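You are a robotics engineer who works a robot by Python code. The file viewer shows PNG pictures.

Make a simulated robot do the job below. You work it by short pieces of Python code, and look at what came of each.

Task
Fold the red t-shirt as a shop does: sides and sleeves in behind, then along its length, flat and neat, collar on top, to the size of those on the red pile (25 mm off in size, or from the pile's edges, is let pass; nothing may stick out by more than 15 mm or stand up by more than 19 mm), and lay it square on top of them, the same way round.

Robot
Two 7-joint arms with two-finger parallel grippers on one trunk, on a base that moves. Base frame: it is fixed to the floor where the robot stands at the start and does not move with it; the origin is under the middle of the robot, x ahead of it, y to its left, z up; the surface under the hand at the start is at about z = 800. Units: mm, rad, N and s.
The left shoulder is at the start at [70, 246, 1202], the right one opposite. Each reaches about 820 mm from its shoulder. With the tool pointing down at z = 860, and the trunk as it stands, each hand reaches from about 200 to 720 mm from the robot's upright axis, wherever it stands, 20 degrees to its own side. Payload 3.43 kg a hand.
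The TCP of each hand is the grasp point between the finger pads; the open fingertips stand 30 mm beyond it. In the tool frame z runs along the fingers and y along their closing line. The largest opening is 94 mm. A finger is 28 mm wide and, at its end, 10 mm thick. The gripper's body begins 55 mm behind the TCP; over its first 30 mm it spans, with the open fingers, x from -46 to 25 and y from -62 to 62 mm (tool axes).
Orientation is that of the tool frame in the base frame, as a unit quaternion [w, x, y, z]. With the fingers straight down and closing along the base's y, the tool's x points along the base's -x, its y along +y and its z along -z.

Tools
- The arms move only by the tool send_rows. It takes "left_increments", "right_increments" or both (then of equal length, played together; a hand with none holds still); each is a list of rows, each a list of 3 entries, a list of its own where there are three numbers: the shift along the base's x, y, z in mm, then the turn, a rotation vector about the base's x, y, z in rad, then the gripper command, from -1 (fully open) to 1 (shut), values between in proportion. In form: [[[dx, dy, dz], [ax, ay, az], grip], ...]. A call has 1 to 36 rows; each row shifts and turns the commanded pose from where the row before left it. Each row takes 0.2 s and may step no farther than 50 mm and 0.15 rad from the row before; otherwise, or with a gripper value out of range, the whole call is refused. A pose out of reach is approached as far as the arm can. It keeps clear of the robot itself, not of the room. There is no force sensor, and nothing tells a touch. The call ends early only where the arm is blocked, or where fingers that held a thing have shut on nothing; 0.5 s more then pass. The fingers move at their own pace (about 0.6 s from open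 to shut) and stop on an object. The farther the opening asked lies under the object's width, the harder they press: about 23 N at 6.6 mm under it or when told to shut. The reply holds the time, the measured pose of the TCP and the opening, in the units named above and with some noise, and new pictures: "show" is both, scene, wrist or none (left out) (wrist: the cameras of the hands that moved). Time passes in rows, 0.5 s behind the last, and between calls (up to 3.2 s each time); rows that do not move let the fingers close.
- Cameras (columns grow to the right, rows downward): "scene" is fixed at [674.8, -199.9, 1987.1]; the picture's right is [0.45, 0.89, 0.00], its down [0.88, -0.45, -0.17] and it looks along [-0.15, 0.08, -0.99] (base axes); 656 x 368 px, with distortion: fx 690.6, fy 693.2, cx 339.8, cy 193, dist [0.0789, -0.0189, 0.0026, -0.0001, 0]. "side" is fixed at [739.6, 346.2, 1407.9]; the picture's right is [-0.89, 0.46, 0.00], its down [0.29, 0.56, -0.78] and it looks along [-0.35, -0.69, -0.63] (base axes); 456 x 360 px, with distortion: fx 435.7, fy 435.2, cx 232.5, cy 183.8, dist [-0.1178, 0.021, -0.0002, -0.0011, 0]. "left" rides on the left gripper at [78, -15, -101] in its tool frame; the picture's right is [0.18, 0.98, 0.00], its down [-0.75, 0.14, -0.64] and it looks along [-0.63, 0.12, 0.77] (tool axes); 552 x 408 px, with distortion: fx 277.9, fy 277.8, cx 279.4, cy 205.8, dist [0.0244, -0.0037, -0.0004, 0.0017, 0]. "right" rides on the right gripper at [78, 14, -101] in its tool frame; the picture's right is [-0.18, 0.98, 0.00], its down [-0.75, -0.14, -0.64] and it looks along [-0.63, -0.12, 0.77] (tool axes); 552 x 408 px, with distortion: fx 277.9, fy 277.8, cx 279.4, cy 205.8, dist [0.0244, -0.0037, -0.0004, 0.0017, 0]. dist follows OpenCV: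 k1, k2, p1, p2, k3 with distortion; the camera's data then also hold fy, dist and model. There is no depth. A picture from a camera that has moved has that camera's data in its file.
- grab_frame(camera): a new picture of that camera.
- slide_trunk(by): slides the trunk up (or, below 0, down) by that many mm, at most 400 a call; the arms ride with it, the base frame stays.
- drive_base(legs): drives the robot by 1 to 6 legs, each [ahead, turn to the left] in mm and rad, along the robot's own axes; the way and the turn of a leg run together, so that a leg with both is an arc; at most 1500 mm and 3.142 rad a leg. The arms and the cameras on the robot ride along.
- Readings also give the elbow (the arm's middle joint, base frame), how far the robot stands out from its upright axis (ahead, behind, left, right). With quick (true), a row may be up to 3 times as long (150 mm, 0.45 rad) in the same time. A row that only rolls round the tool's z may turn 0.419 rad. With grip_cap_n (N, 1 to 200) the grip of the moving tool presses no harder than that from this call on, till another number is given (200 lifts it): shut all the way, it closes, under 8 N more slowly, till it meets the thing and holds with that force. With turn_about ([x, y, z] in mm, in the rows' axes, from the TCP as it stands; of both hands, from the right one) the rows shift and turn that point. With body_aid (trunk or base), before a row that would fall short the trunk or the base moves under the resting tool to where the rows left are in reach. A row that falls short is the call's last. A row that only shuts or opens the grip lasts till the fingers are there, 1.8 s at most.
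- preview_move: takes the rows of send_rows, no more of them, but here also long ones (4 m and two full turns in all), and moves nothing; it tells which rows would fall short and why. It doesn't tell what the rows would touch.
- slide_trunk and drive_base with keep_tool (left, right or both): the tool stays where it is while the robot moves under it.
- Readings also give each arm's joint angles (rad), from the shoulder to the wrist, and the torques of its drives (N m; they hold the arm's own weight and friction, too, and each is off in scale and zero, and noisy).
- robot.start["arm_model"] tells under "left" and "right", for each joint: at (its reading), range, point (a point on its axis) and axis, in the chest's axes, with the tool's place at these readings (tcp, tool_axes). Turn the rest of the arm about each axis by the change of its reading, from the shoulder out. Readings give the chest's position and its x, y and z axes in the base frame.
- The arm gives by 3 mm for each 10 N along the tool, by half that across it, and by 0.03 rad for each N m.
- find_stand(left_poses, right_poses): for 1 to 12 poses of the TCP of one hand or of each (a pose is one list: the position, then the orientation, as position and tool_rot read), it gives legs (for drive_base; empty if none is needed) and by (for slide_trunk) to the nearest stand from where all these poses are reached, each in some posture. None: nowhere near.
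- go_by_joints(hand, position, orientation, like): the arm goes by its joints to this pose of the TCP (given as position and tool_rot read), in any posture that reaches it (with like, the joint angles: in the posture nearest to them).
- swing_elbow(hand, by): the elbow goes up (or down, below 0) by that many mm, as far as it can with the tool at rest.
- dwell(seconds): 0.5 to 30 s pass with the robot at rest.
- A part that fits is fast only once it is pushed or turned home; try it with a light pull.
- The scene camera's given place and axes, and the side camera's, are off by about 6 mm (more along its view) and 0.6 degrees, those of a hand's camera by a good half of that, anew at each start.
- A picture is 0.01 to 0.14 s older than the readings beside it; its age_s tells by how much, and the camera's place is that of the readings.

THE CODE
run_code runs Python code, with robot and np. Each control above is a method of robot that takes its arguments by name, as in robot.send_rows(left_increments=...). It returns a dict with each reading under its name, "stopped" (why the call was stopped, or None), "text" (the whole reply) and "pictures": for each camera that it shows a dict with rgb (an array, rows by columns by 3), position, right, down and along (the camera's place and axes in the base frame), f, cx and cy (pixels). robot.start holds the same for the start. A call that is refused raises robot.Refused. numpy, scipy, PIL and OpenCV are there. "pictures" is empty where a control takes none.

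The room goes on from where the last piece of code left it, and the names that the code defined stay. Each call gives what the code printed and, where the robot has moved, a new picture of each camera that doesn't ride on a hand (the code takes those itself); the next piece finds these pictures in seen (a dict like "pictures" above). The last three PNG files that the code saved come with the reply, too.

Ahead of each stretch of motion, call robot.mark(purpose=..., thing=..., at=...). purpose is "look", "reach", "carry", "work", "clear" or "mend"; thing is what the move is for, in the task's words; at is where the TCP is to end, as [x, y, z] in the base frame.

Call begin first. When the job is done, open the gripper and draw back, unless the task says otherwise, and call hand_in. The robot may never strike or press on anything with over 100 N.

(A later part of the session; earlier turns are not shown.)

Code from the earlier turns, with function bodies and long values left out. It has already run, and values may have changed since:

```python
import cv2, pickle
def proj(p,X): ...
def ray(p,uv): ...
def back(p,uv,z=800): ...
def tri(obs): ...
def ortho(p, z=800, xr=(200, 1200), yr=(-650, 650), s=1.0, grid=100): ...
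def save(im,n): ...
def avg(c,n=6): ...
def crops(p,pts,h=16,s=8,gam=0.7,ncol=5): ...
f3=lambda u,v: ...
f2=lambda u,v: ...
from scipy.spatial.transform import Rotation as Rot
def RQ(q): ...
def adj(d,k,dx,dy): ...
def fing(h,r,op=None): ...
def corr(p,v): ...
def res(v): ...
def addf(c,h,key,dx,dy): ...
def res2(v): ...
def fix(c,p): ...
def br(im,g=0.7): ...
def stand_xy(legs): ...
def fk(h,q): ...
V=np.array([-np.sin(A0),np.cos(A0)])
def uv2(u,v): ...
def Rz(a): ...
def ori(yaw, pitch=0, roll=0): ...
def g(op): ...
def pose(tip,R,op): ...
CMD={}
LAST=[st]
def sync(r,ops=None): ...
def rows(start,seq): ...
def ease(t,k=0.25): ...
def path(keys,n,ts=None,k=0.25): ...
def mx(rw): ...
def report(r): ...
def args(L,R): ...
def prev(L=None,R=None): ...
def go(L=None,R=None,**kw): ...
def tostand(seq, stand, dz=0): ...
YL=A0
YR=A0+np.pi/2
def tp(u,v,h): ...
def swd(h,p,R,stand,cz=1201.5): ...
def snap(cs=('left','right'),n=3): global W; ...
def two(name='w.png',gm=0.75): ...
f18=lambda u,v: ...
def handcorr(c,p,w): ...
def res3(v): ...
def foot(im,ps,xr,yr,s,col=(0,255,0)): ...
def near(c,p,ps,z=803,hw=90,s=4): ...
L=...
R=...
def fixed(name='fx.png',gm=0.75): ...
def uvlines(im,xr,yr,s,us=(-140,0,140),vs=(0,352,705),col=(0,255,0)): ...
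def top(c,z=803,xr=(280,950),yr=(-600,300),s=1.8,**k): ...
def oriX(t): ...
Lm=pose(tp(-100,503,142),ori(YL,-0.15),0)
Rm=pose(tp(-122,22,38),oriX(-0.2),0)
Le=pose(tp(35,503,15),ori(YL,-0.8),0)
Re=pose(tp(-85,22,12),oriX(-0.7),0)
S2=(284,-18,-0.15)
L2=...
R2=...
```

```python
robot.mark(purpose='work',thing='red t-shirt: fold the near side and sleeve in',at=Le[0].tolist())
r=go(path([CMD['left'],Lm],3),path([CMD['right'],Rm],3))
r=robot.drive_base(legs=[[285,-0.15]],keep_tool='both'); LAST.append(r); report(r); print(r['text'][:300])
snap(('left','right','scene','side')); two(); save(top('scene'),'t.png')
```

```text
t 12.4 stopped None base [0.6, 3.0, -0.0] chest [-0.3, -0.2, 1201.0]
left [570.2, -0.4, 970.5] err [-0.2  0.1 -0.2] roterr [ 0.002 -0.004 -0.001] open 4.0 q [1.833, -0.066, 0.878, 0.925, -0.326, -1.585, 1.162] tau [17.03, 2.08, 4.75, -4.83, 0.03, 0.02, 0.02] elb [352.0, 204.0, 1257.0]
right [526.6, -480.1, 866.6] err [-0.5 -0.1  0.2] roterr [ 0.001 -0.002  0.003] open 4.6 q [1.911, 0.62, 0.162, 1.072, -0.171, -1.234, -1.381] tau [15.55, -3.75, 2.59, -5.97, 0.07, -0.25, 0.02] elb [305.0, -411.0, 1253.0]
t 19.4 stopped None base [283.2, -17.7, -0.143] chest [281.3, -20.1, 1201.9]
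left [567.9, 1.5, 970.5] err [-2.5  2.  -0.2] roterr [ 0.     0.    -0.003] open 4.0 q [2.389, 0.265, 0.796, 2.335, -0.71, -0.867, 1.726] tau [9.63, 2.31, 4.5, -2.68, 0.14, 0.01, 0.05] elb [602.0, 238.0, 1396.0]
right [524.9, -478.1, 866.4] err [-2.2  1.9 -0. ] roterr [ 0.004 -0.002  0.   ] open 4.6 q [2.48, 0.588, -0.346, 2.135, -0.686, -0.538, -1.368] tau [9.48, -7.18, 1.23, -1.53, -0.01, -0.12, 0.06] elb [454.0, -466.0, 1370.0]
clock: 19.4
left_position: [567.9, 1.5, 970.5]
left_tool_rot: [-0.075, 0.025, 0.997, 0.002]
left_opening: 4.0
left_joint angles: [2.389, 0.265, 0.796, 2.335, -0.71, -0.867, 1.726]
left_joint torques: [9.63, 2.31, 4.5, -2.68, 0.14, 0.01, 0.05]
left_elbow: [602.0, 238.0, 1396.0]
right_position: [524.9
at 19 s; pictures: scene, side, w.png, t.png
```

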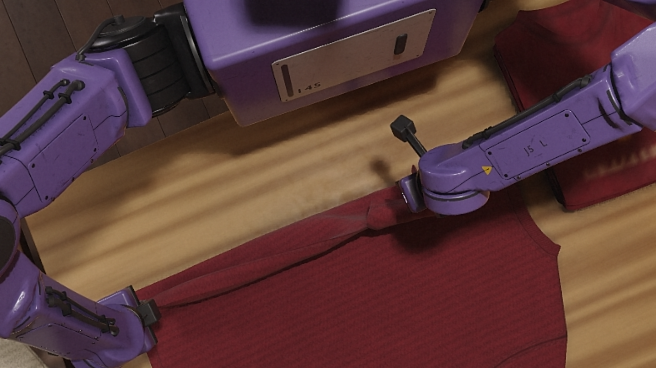

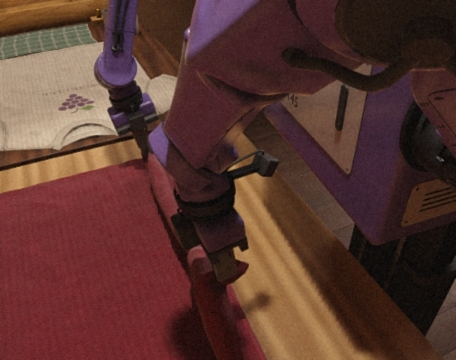

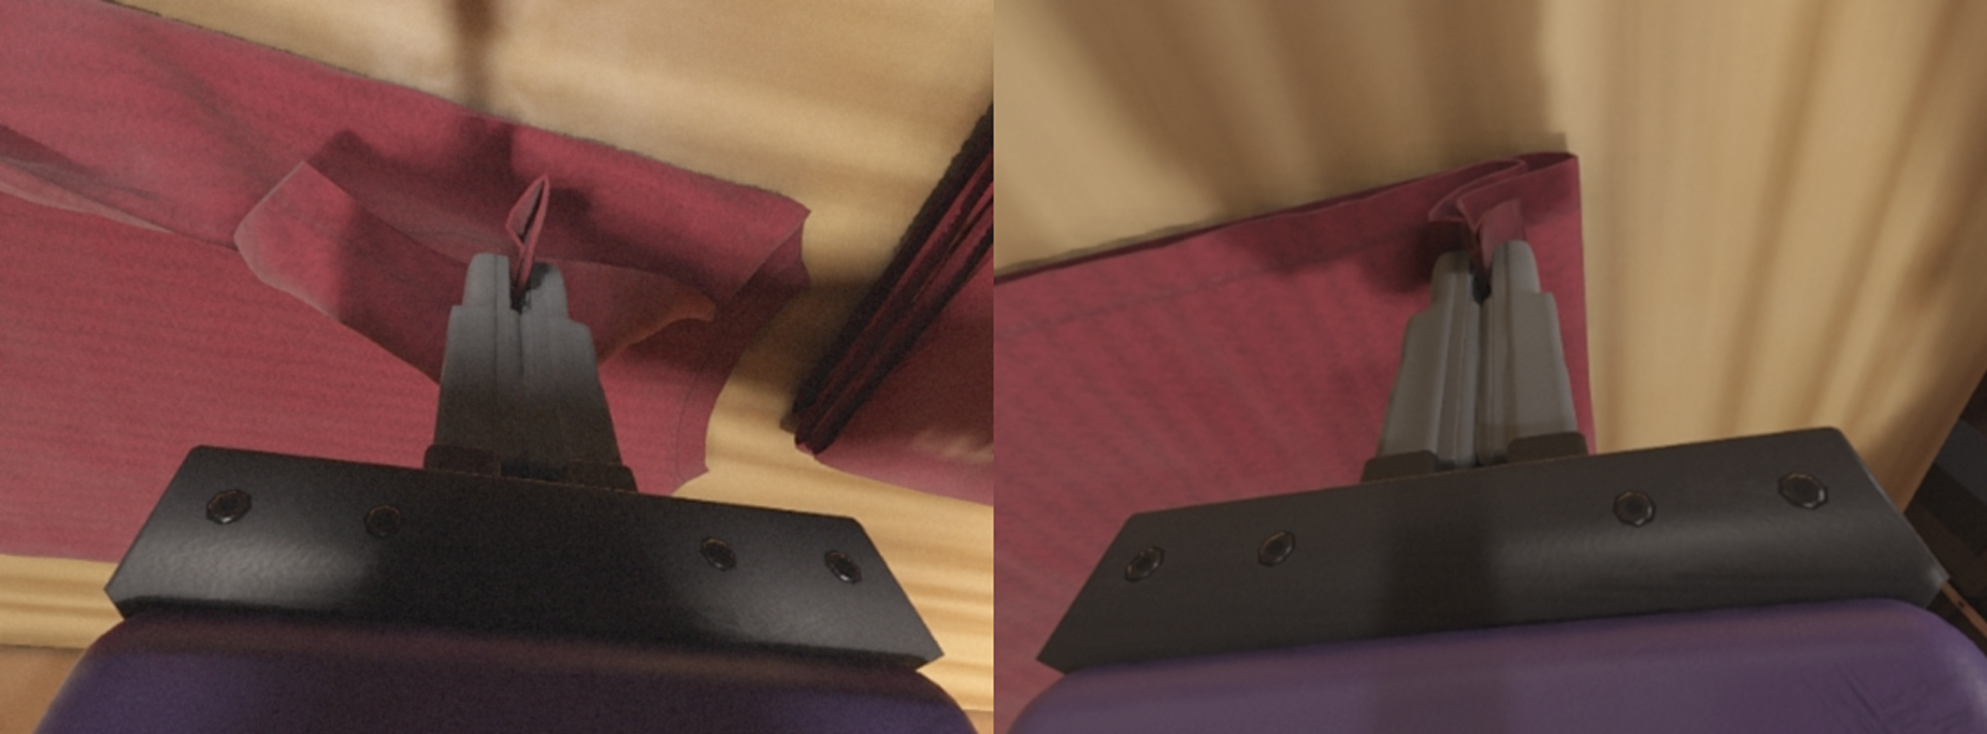

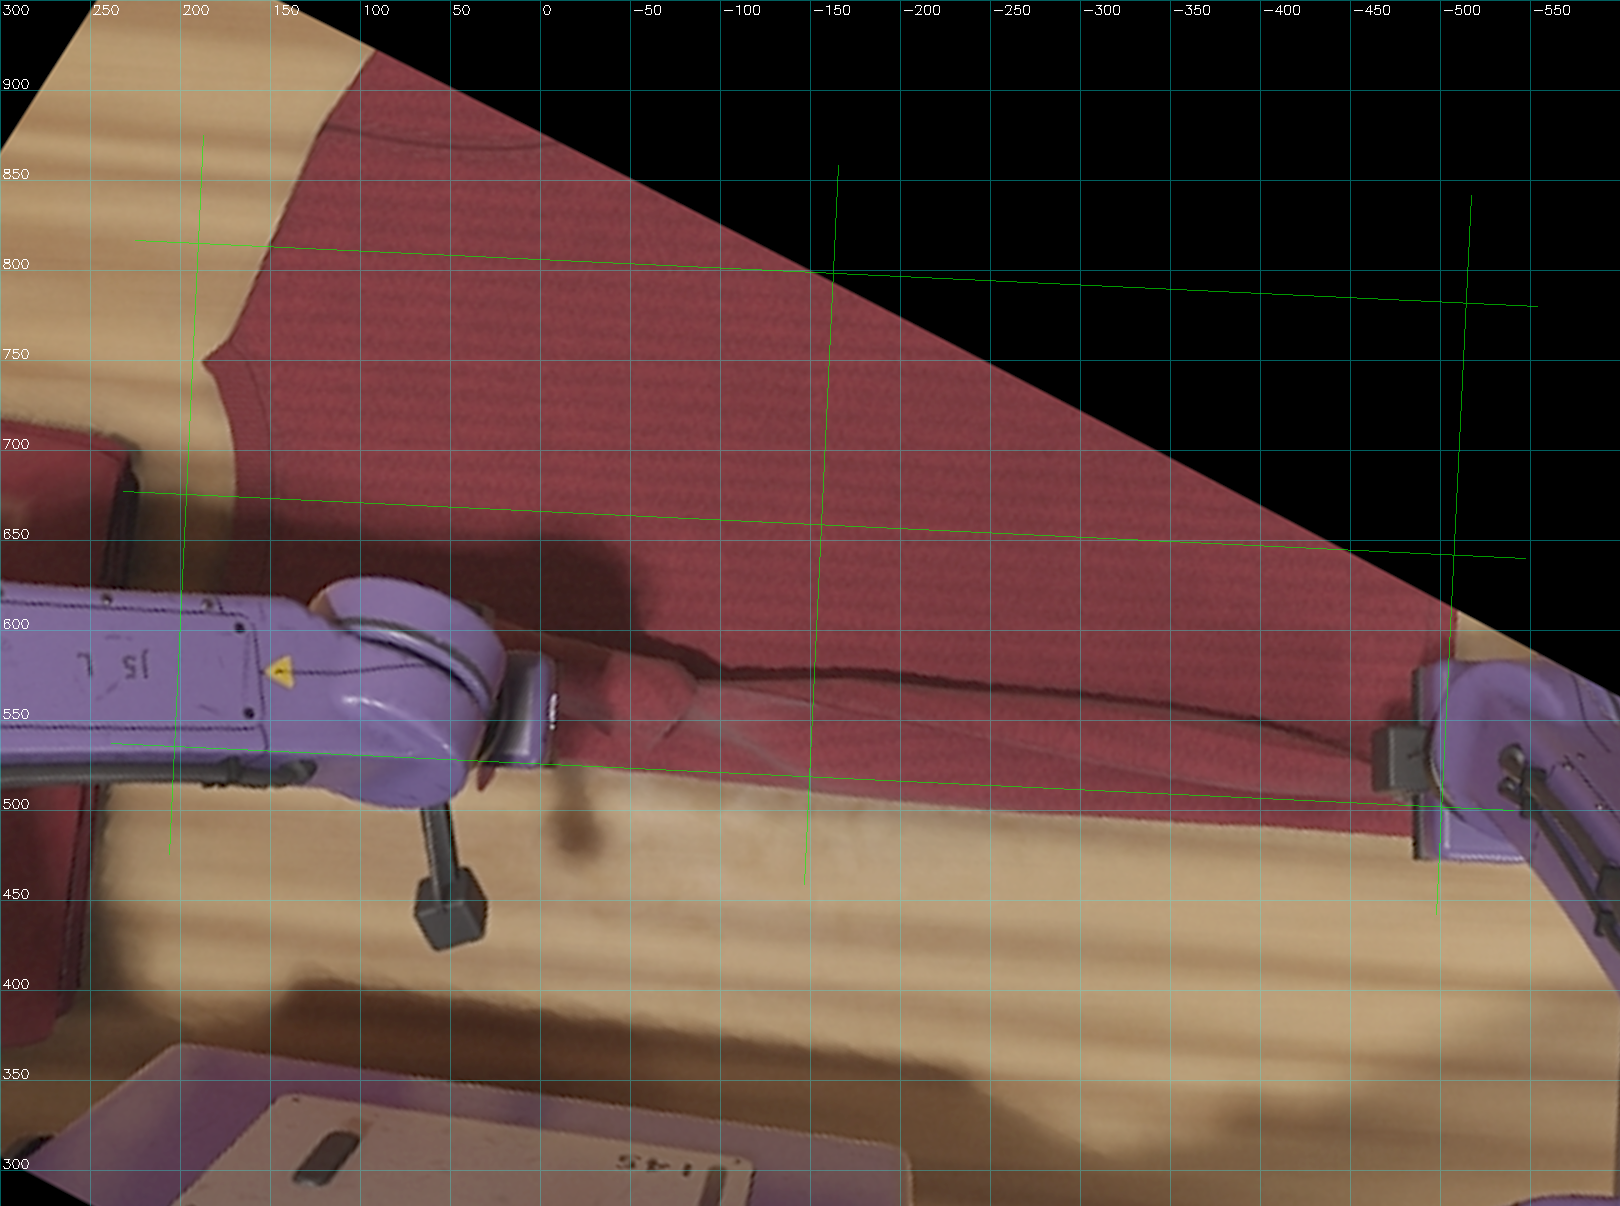

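```python
sync(LAST[-1])
Le=pose(tp(38,504,20),ori(YL,-0.85),0); Re=pose(tp(-82,22,14),oriX(-0.7),0)
L=path([CMD['left'],pose(tp(-25,503,85),ori(YL,-0.55),0),Le],8,ts=[0,.52,1])
R=path([CMD['right'],pose(tp(-98,22,26),oriX(-0.5),0),Re],8,ts=[0,.52,1])
prev(L,R)
robot.mark(purpose='work',thing='red t-shirt: fold the near side and sleeve in',at=Le[0].tolist())
r=go(L,R)
snap(('left','right','scene','side')); two(); save(top('scene'),'t.png')
save(cv2.resize(br(W['side']['rgb']),None,fx=3,fy=3,interpolation=cv2.INTER_CUBIC),'side3.png')
```

```text
{'left_increments': (np.float64(34.6), np.float64(0.129)), 'right_increments': (np.float64(12.3), np.float64(0.098))} every row is in reach
t 21.7 stopped None base [283.2, -17.7, -0.143] chest [281.0, -20.1, 1202.5]
left [726.1, -7.1, 839.8] err [-0.3 -0.2  1. ] roterr [ 0.    -0.001 -0.001] open 4.0 q [1.497, 0.087, 0.785, 0.939, 0.098, -1.911, 1.225] tau [15.73, 0.38, 4.26, -3.45, 0.06, -0.16, 0.03] elb [672.0, 176.0, 1160.0]
right [580.6, -482.2, 836.3] err [0.2 0.4 0.4] roterr [-0.    -0.004 -0.002] open 4.3 q [1.962, 0.489, 0.012, 1.515, -0.173, -1.344, -1.257] tau [14.58, -2.84, 1.17, -2.85, -0.06, -0.51, 0.02] elb [540.0, -444.0, 1273.0]
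at 23 s; pictures: scene, side, w.png, t.png, side3.png
```

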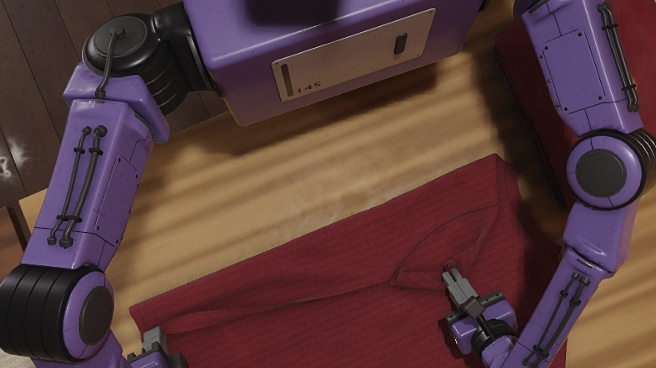

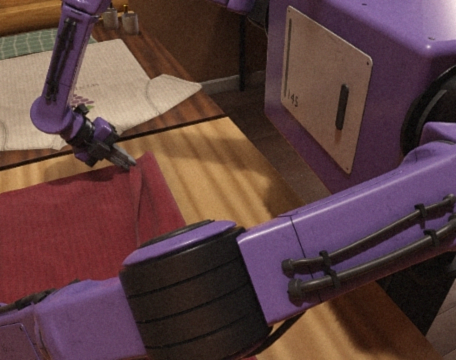

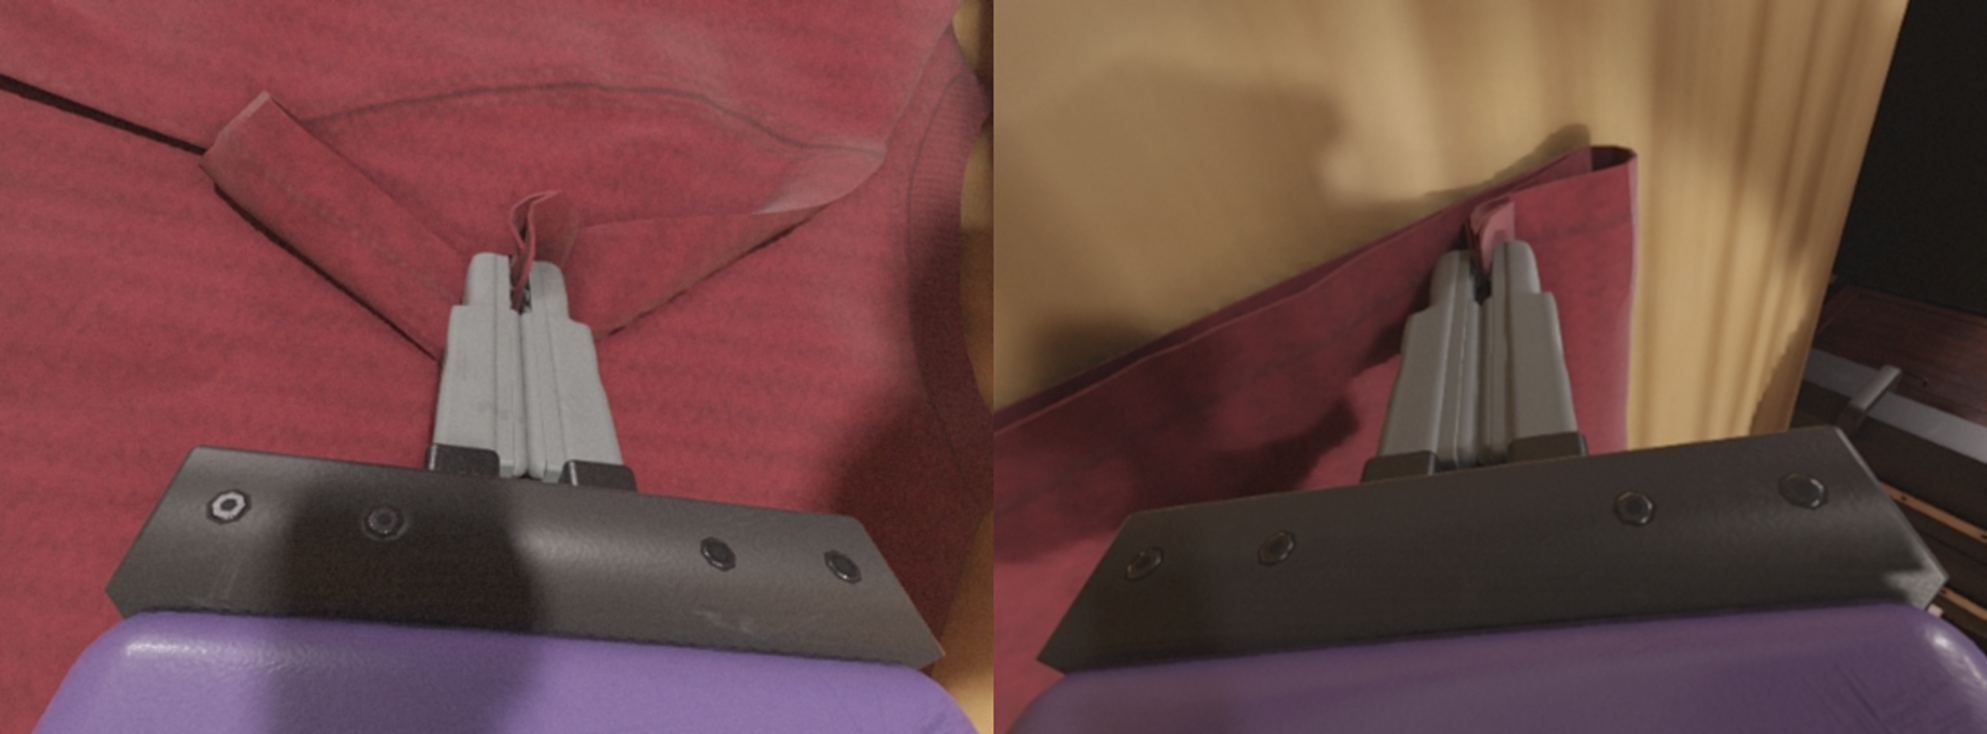

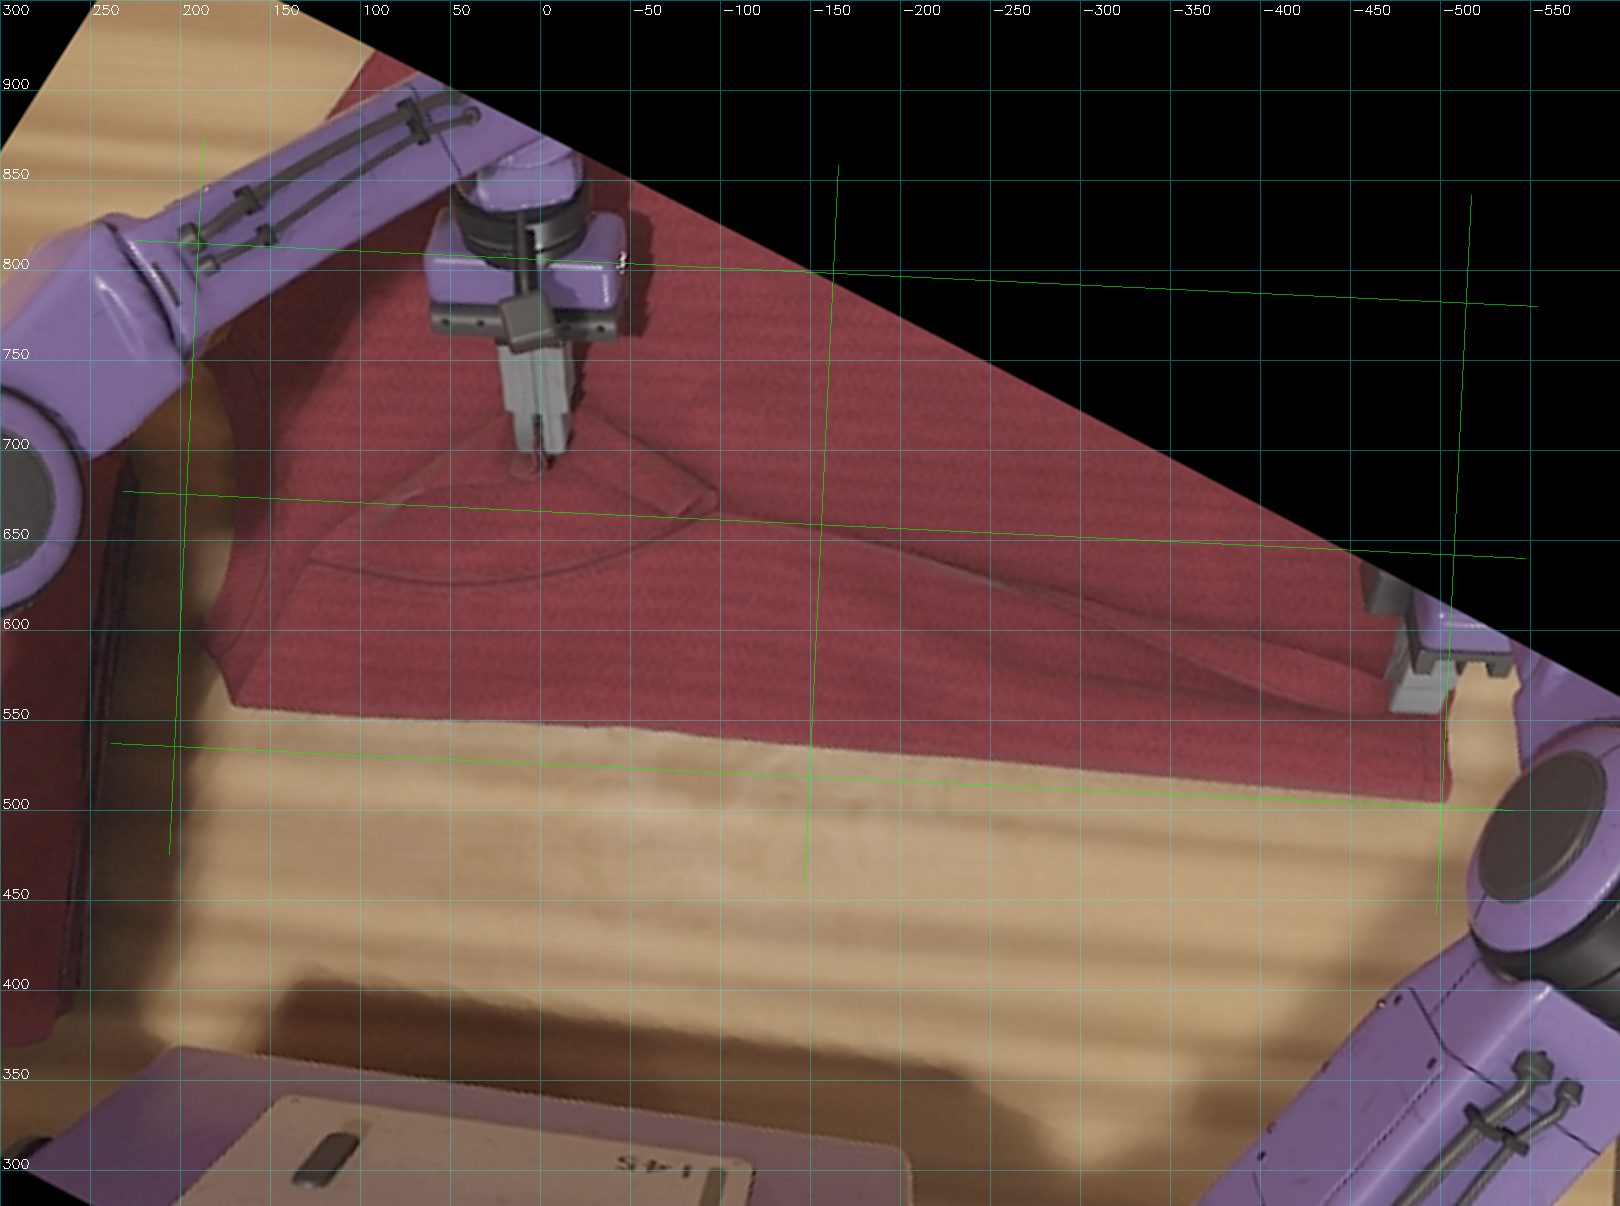

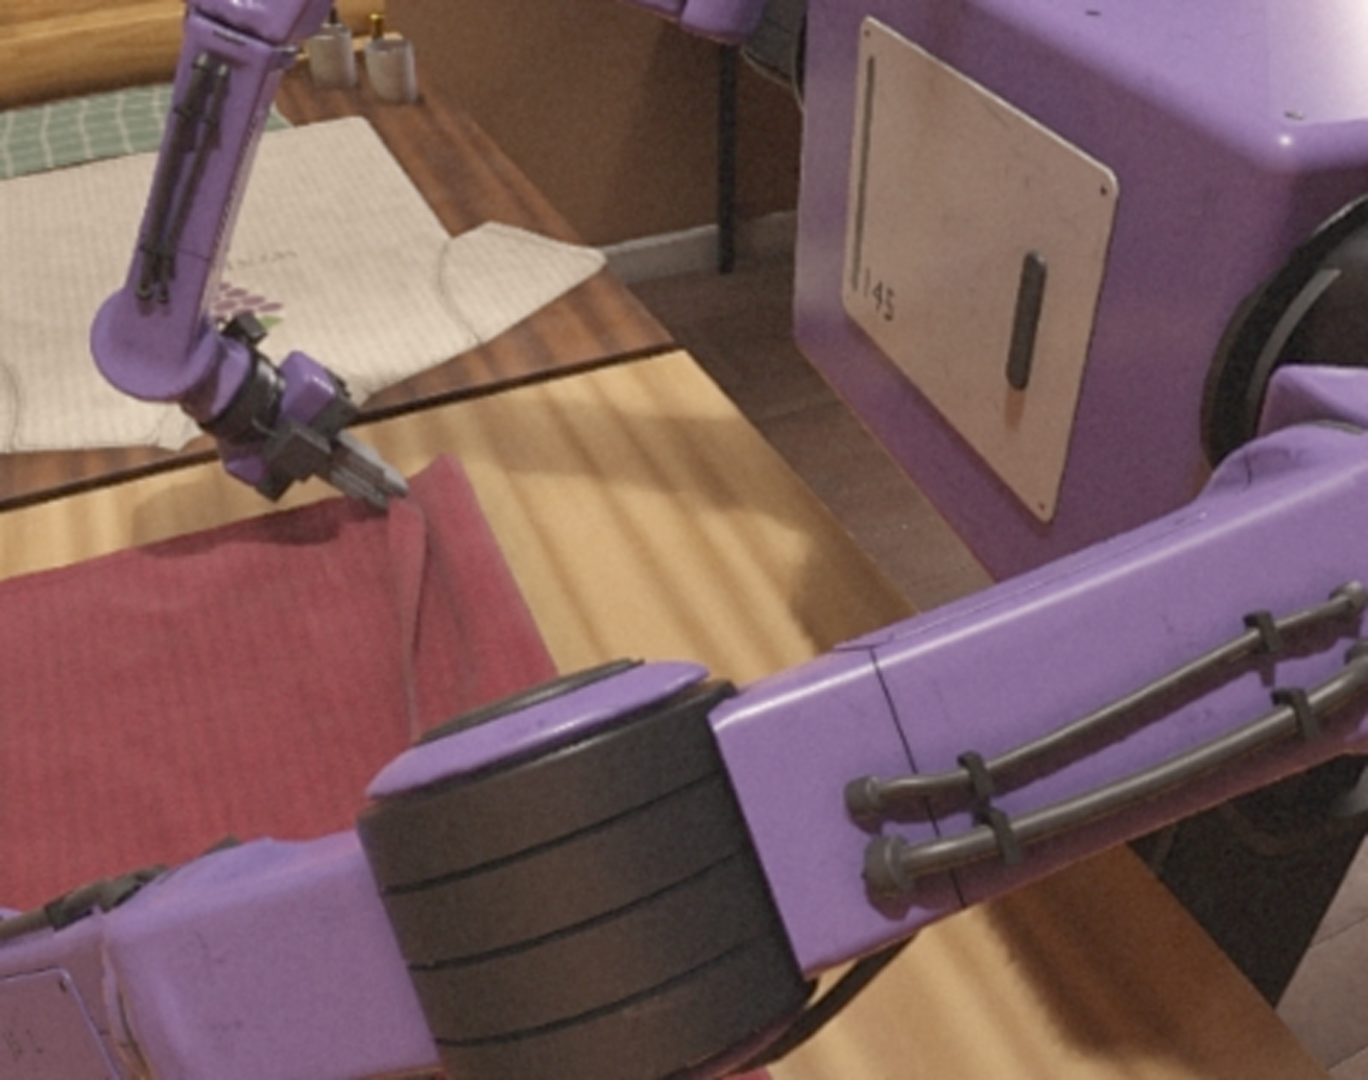

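```python
Le=pose(tp(-10,502,20),ori(YL,-0.95),0); Re=pose(tp(-89,22,13),oriX(-0.7),0)
La=path([CMD['left'],pose(tp(-50,503,95),ori(YL,-0.65),0),pose(tp(-165,502,140),ori(YL,-0.45),0)],8,ts=[0,.48,1])
Ra=path([CMD['right'],pose(tp(-112,22,30),oriX(-0.6),0)],8)
Lb=path([La[-1],pose(tp(-105,502,112),ori(YL,-0.62),0),pose(tp(-55,502,68),ori(YL,-0.8),0),Le],8)
Rb=path([Ra[-1],Re],8)
prev(La+Lb,Ra+Rb)
robot.mark(purpose='mend',thing='red t-shirt: near fold lies too far in at the shoulder',at=Le[0].tolist())
r=go(La+Lb,Ra+Rb)
snap(('left','right','scene','side')); two(); save(top('scene'),'t.png')
```

```text
{'left_increments': (np.float64(42.4), np.float64(0.091)), 'right_increments': (np.float64(6.2), np.float64(0.017))} every row is in reach
t 29.8 stopped None base [283.2, -17.7, -0.143] chest [280.7, -19.9, 1201.8]
left [679.7, -6.4, 837.3] err [-0.5  0.3  0.8] roterr [-0.     0.004 -0.002] open 4.0 q [1.51, 0.124, 0.771, 1.1, 0.124, -1.861, 1.241] tau [14.4, 0.23, 4.27, -2.94, 0.07, 0.1, 0.07] elb [674.0, 186.0, 1163.0]
right [573.3, -482.1, 835.5] err [-0.1  0.1  0.6] roterr [-0.002 -0.001  0.   ] open 4.3 q [1.972, 0.496, 0.002, 1.541, -0.19, -1.326, -1.257] tau [13.72, -3.0, 0.97, -3.06, 0.02, -0.49, 0.05] elb [538.0, -446.0, 1274.0]
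at 30 s; pictures: scene, side, w.png, t.png
```

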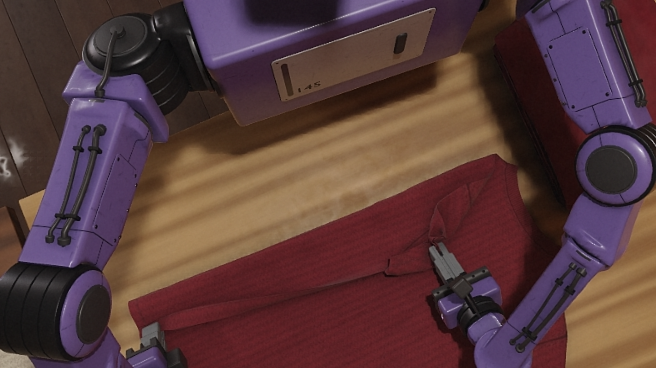

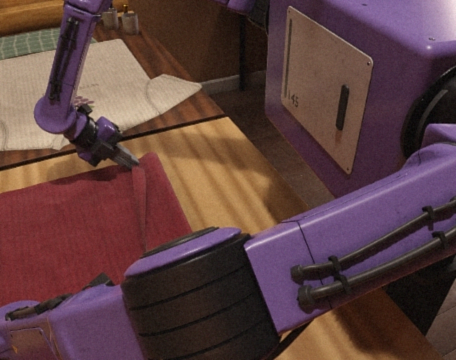

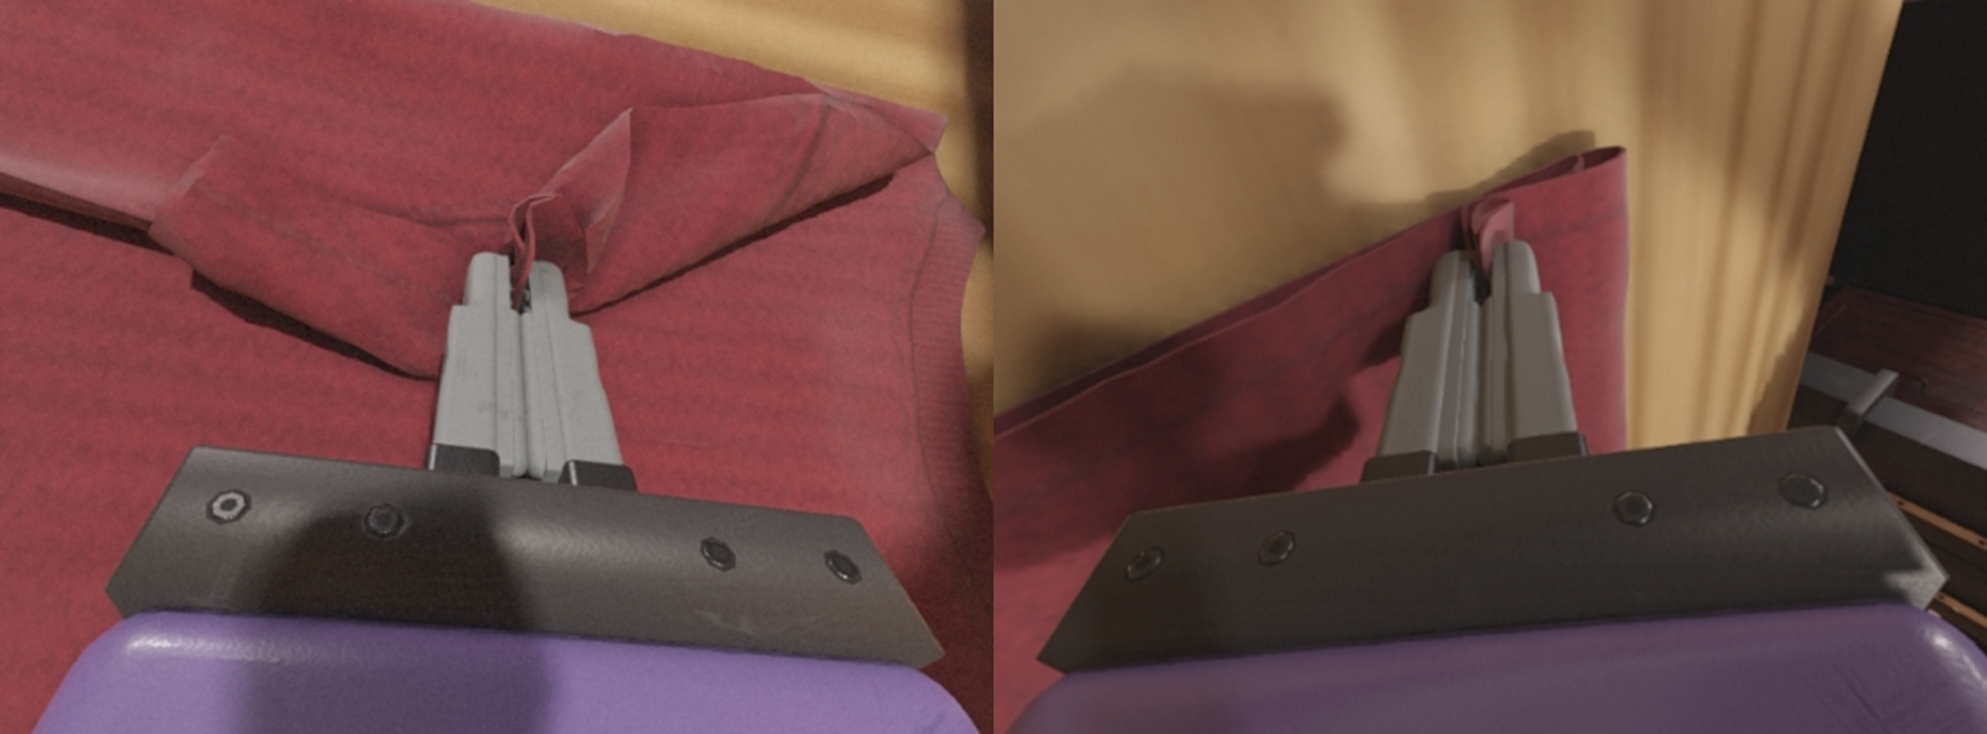

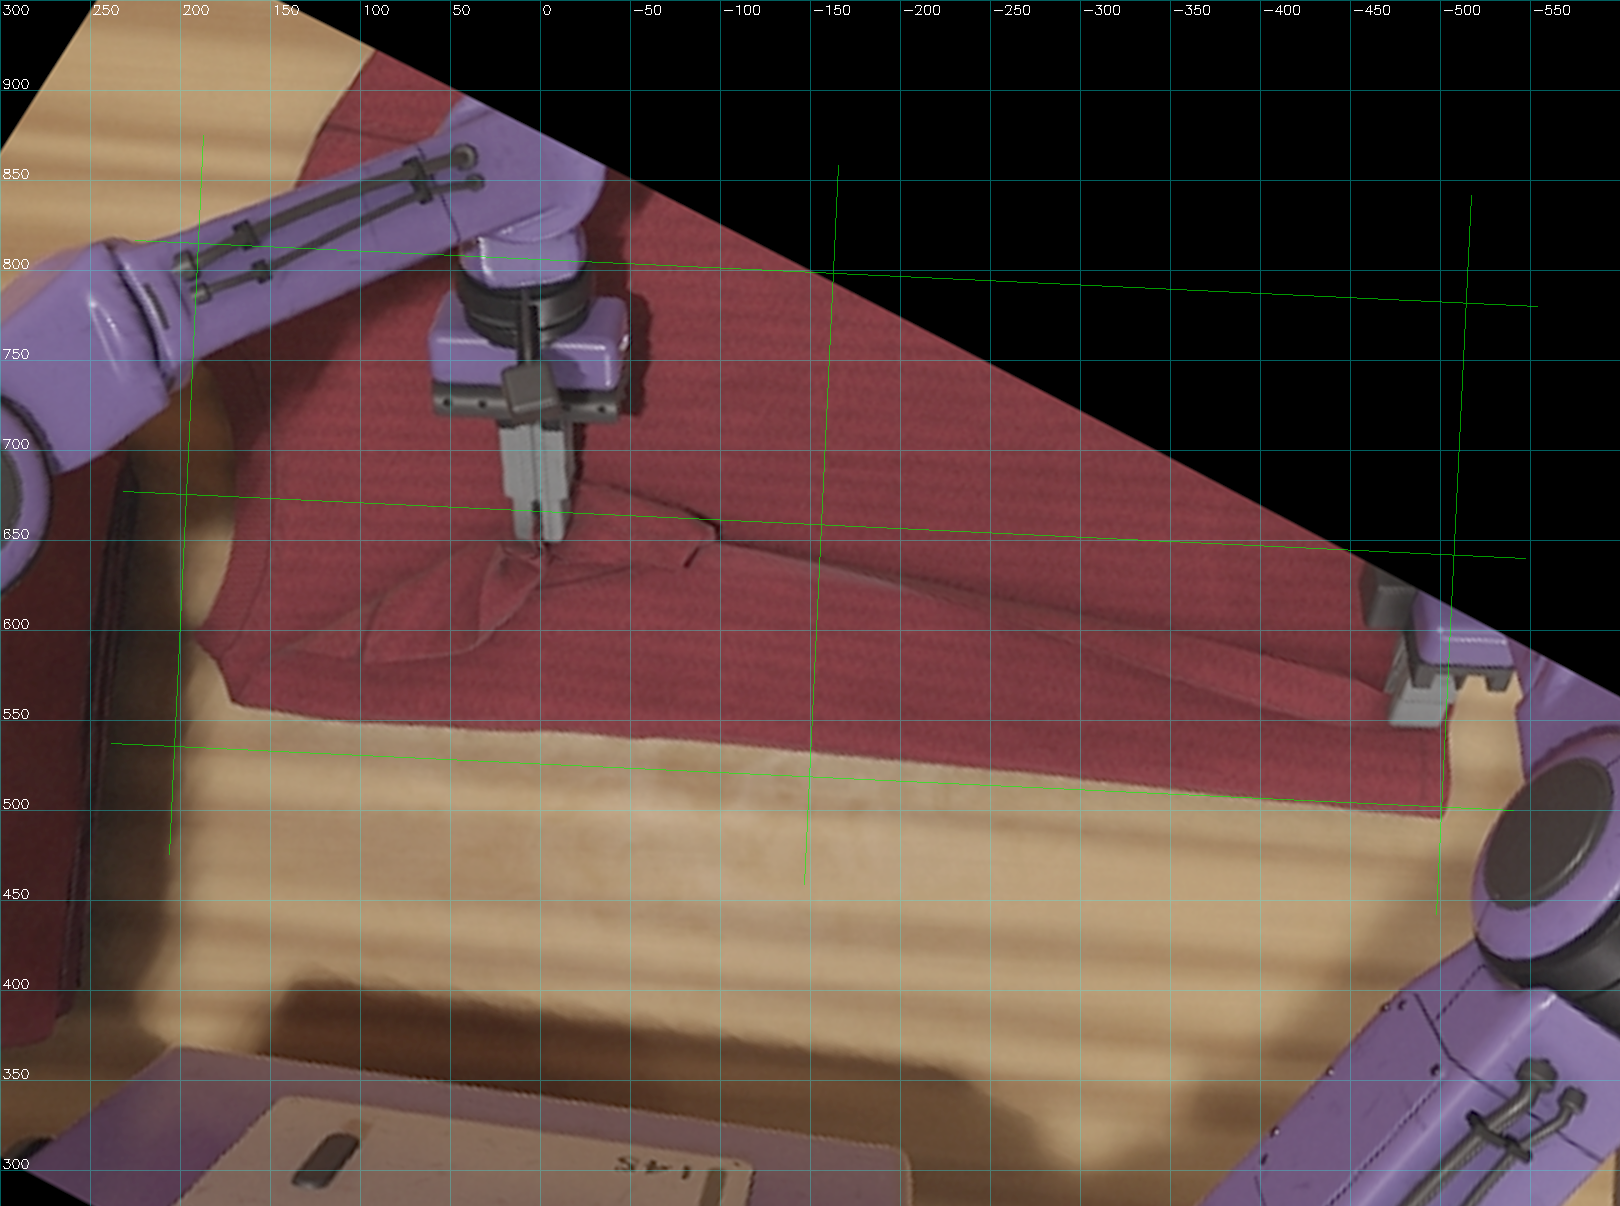

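```python
La=path([CMD['left'],pose(tp(-60,503,120),ori(YL,-0.7),0),pose(tp(-140,503,182),ori(YL,-0.5),0),pose(tp(-195,504,158),ori(YL,-0.5),0),pose(tp(-232,504,122),ori(YL,-0.5),0)],12,ts=[0,.33,.65,.83,1])
Ra=path([CMD['right'],pose(tp(-112,22,36),oriX(-0.55),0),pose(tp(-150,22,48),oriX(-0.3),0)],12,ts=[0,.5,1])
prev(La,Ra)
robot.mark(purpose='mend',thing='red t-shirt: near fold lies too far in at the shoulder',at=La[-1][0].tolist())
r=go(La,Ra)
snap(('left','right','scene','side')); two(); save(top('scene'),'t.png'); save(top('left',xr=(400,800),yr=(-400,300)),'l.png')
```

```text
{'left_increments': (np.float64(41.3), np.float64(0.09)), 'right_increments': (np.float64(10.8), np.float64(0.058))} left hand would fall short: row 11, 12 (row 11: the arm would meet the robot's body; short by 7.0 mm and 0.0 rad; the last pose is in reach with the trunk moved by -250.0 mm; with body_aid the robot looks for a place from which the rows are in reach)
t 32.7 stopped None base [283.3, -17.7, -0.143] chest [281.6, -20.1, 1201.6]
left [457.0, 6.4, 957.5] err [ 8.5  0.2 10.2] roterr [ 0.     0.004 -0.   ] open 4.0 q [2.217, 0.251, 0.86, 2.428, -0.51, -0.819, 1.658] tau [8.76, 2.04, 4.73, -0.98, 0.4, 0.0, 0.05] elb [631.0, 228.0, 1359.0]
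right [504.5, -478.4, 875.2] err [ 2.4  0.4 -0.5] roterr [ 0.002  0.013 -0.001] open 4.3 q [2.496, 0.59, -0.351, 2.136, -0.634, -0.682, -1.344] tau [9.96, -7.17, 1.12, -1.46, 0.01, -0.2, 0.08] elb [451.0, -465.0, 1373.0]
at 33 s; pictures: scene, side, w.png, t.png, l.png
```

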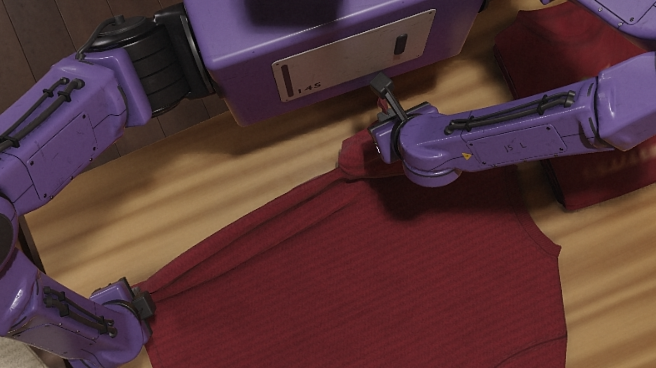

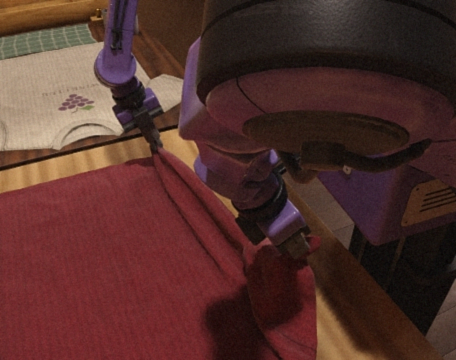

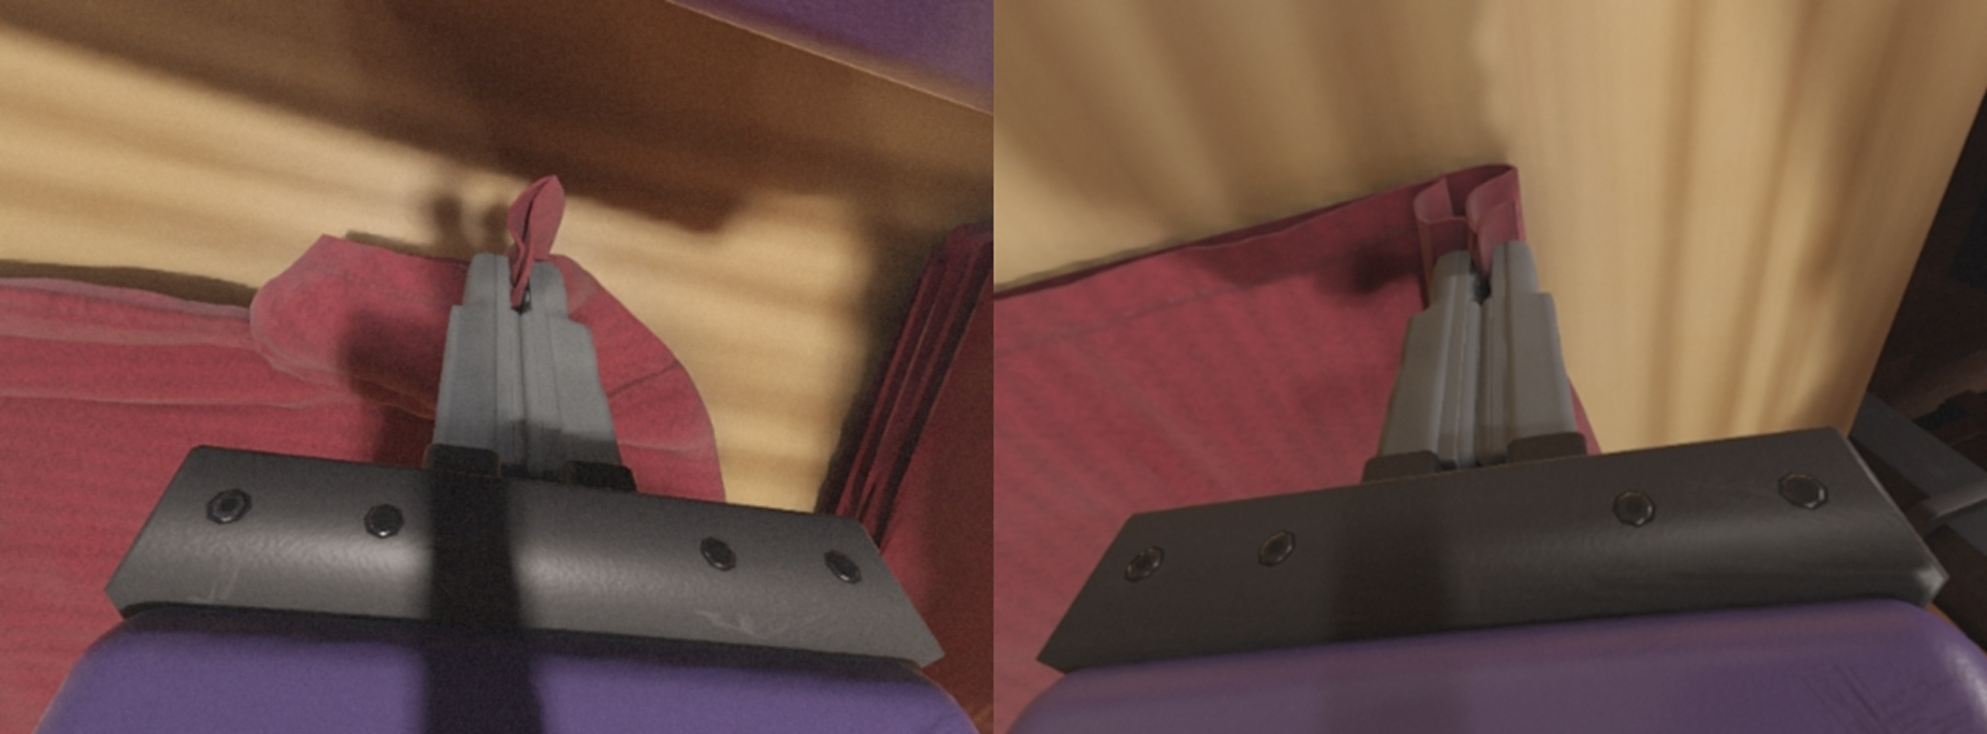

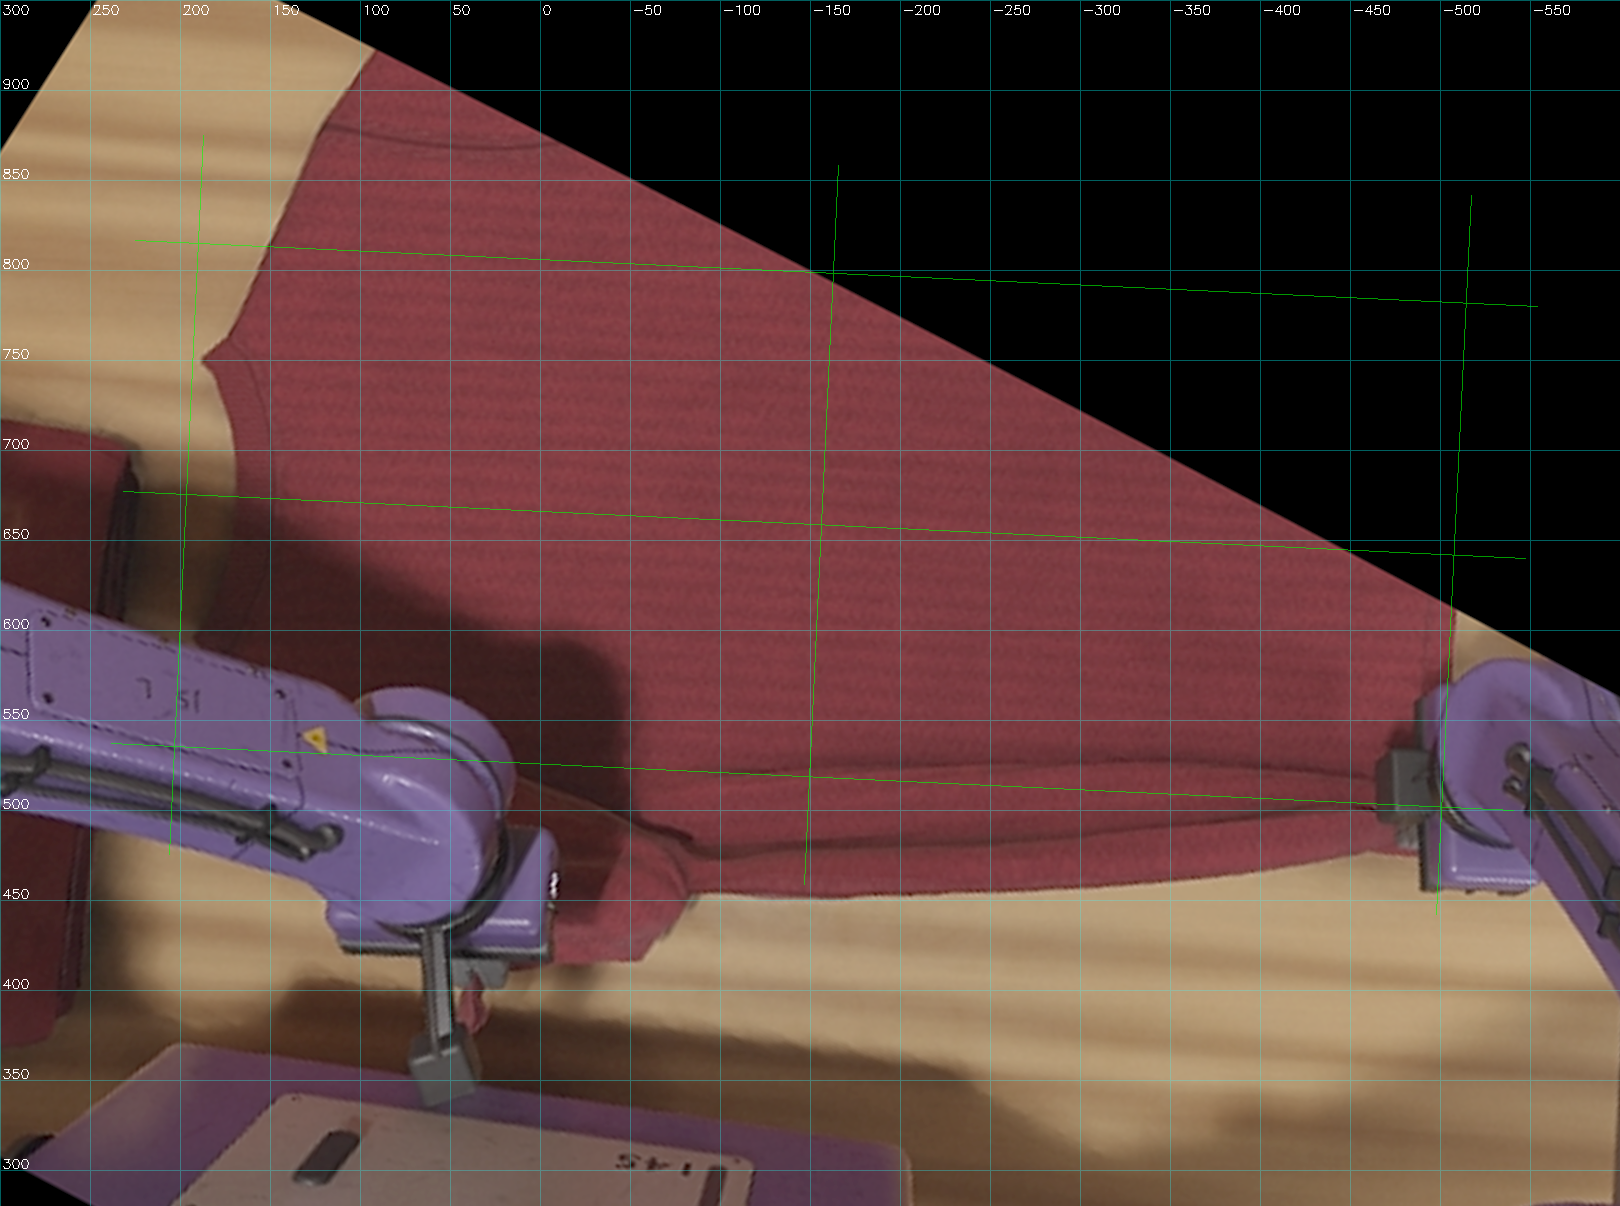

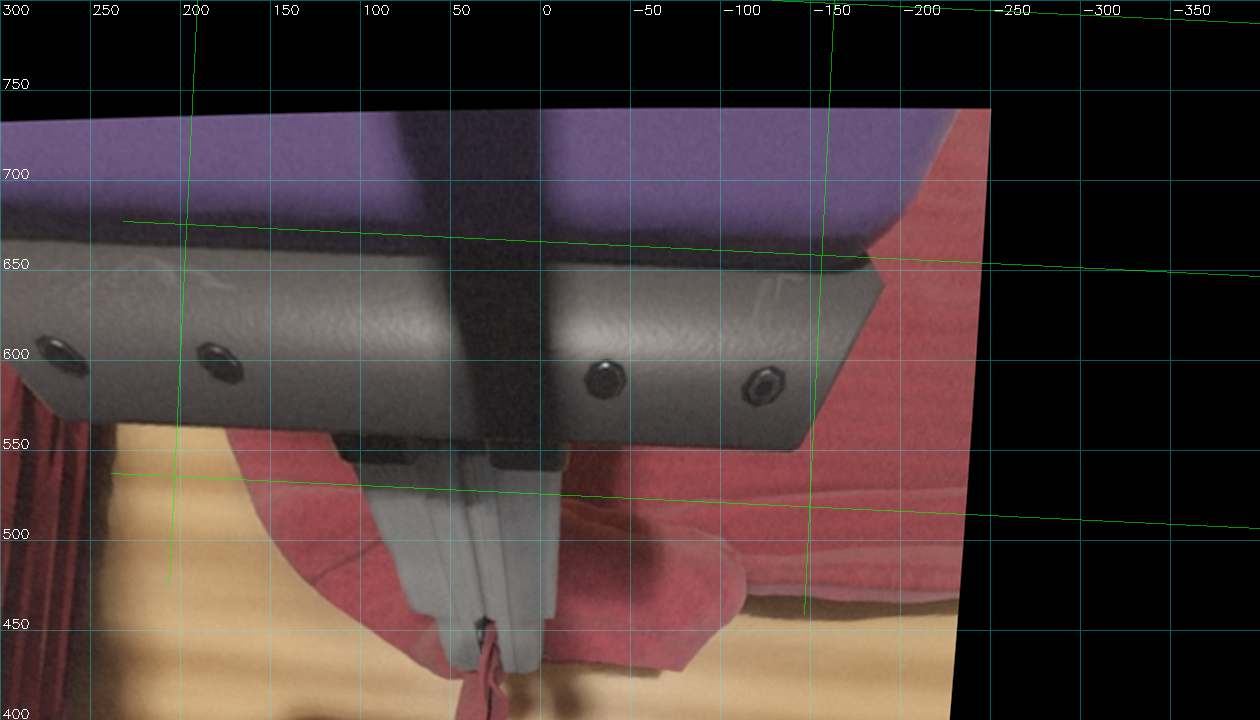

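```python
def ok(L=None,R=None):
    a=args(L,R); t=robot.preview_move(**a)['text']; m={k:mx(v) for k,v in a.items()}
    good=t.startswith('every row') and all(v[0]<=50 and v[1]<=0.15 for v in m.values())
    if not good: print(m,t)
    return good
def run(L=None,R=None,**kw):
    assert ok(L,R),'not sent'
    return go(L,R,**kw)
sync(LAST[-1])
Le=pose(tp(-12,503,22),ori(YL,-0.9),0); Re=pose(tp(-86,22,13),oriX(-0.7),0)
L=path([CMD['left'],pose(tp(-152,503,162),ori(YL,-0.5),0),pose(tp(-100,503,134),ori(YL,-0.62),0),pose(tp(-52,503,82),ori(YL,-0.76),0),Le],12,ts=[0,.27,.5,.75,1])
R=path([CMD['right'],pose(tp(-140,22,48),oriX(-0.35),0),pose(tp(-120,22,39),oriX(-0.48),0),pose(tp(-101,22,27),oriX(-0.6),0),Re],12,ts=[0,.27,.5,.75,1])
robot.mark(purpose='work',thing='red t-shirt: fold the near side and sleeve in',at=Le[0].tolist())
r=run(L,R)
snap(('left','right','scene','side')); two(); save(top('scene'),'t.png')
```

```text
t 36.0 stopped None base [283.2, -17.7, -0.143] chest [281.0, -19.8, 1202.8]
left [676.7, -5.8, 840.6] err [-0.6 -0.2  1. ] roterr [ 0.001 -0.007  0.   ] open 4.0 q [1.553, 0.155, 0.777, 1.192, 0.038, -1.756, 1.229] tau [15.02, 0.01, 5.13, -2.5, 0.41, -0.19, 0.02] elb [676.0, 195.0, 1177.0]
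right [575.4, -482.9, 835.0] err [-1.  -0.5  0.1] roterr [-0.002 -0.005  0.   ] open 4.3 q [1.967, 0.499, 0.007, 1.532, -0.192, -1.326, -1.257] tau [13.64, -3.67, 1.26, -3.29, -0.01, -0.36, 0.09] elb [538.0, -447.0, 1273.0]
at 36 s; pictures: scene, side, w.png, t.png
```

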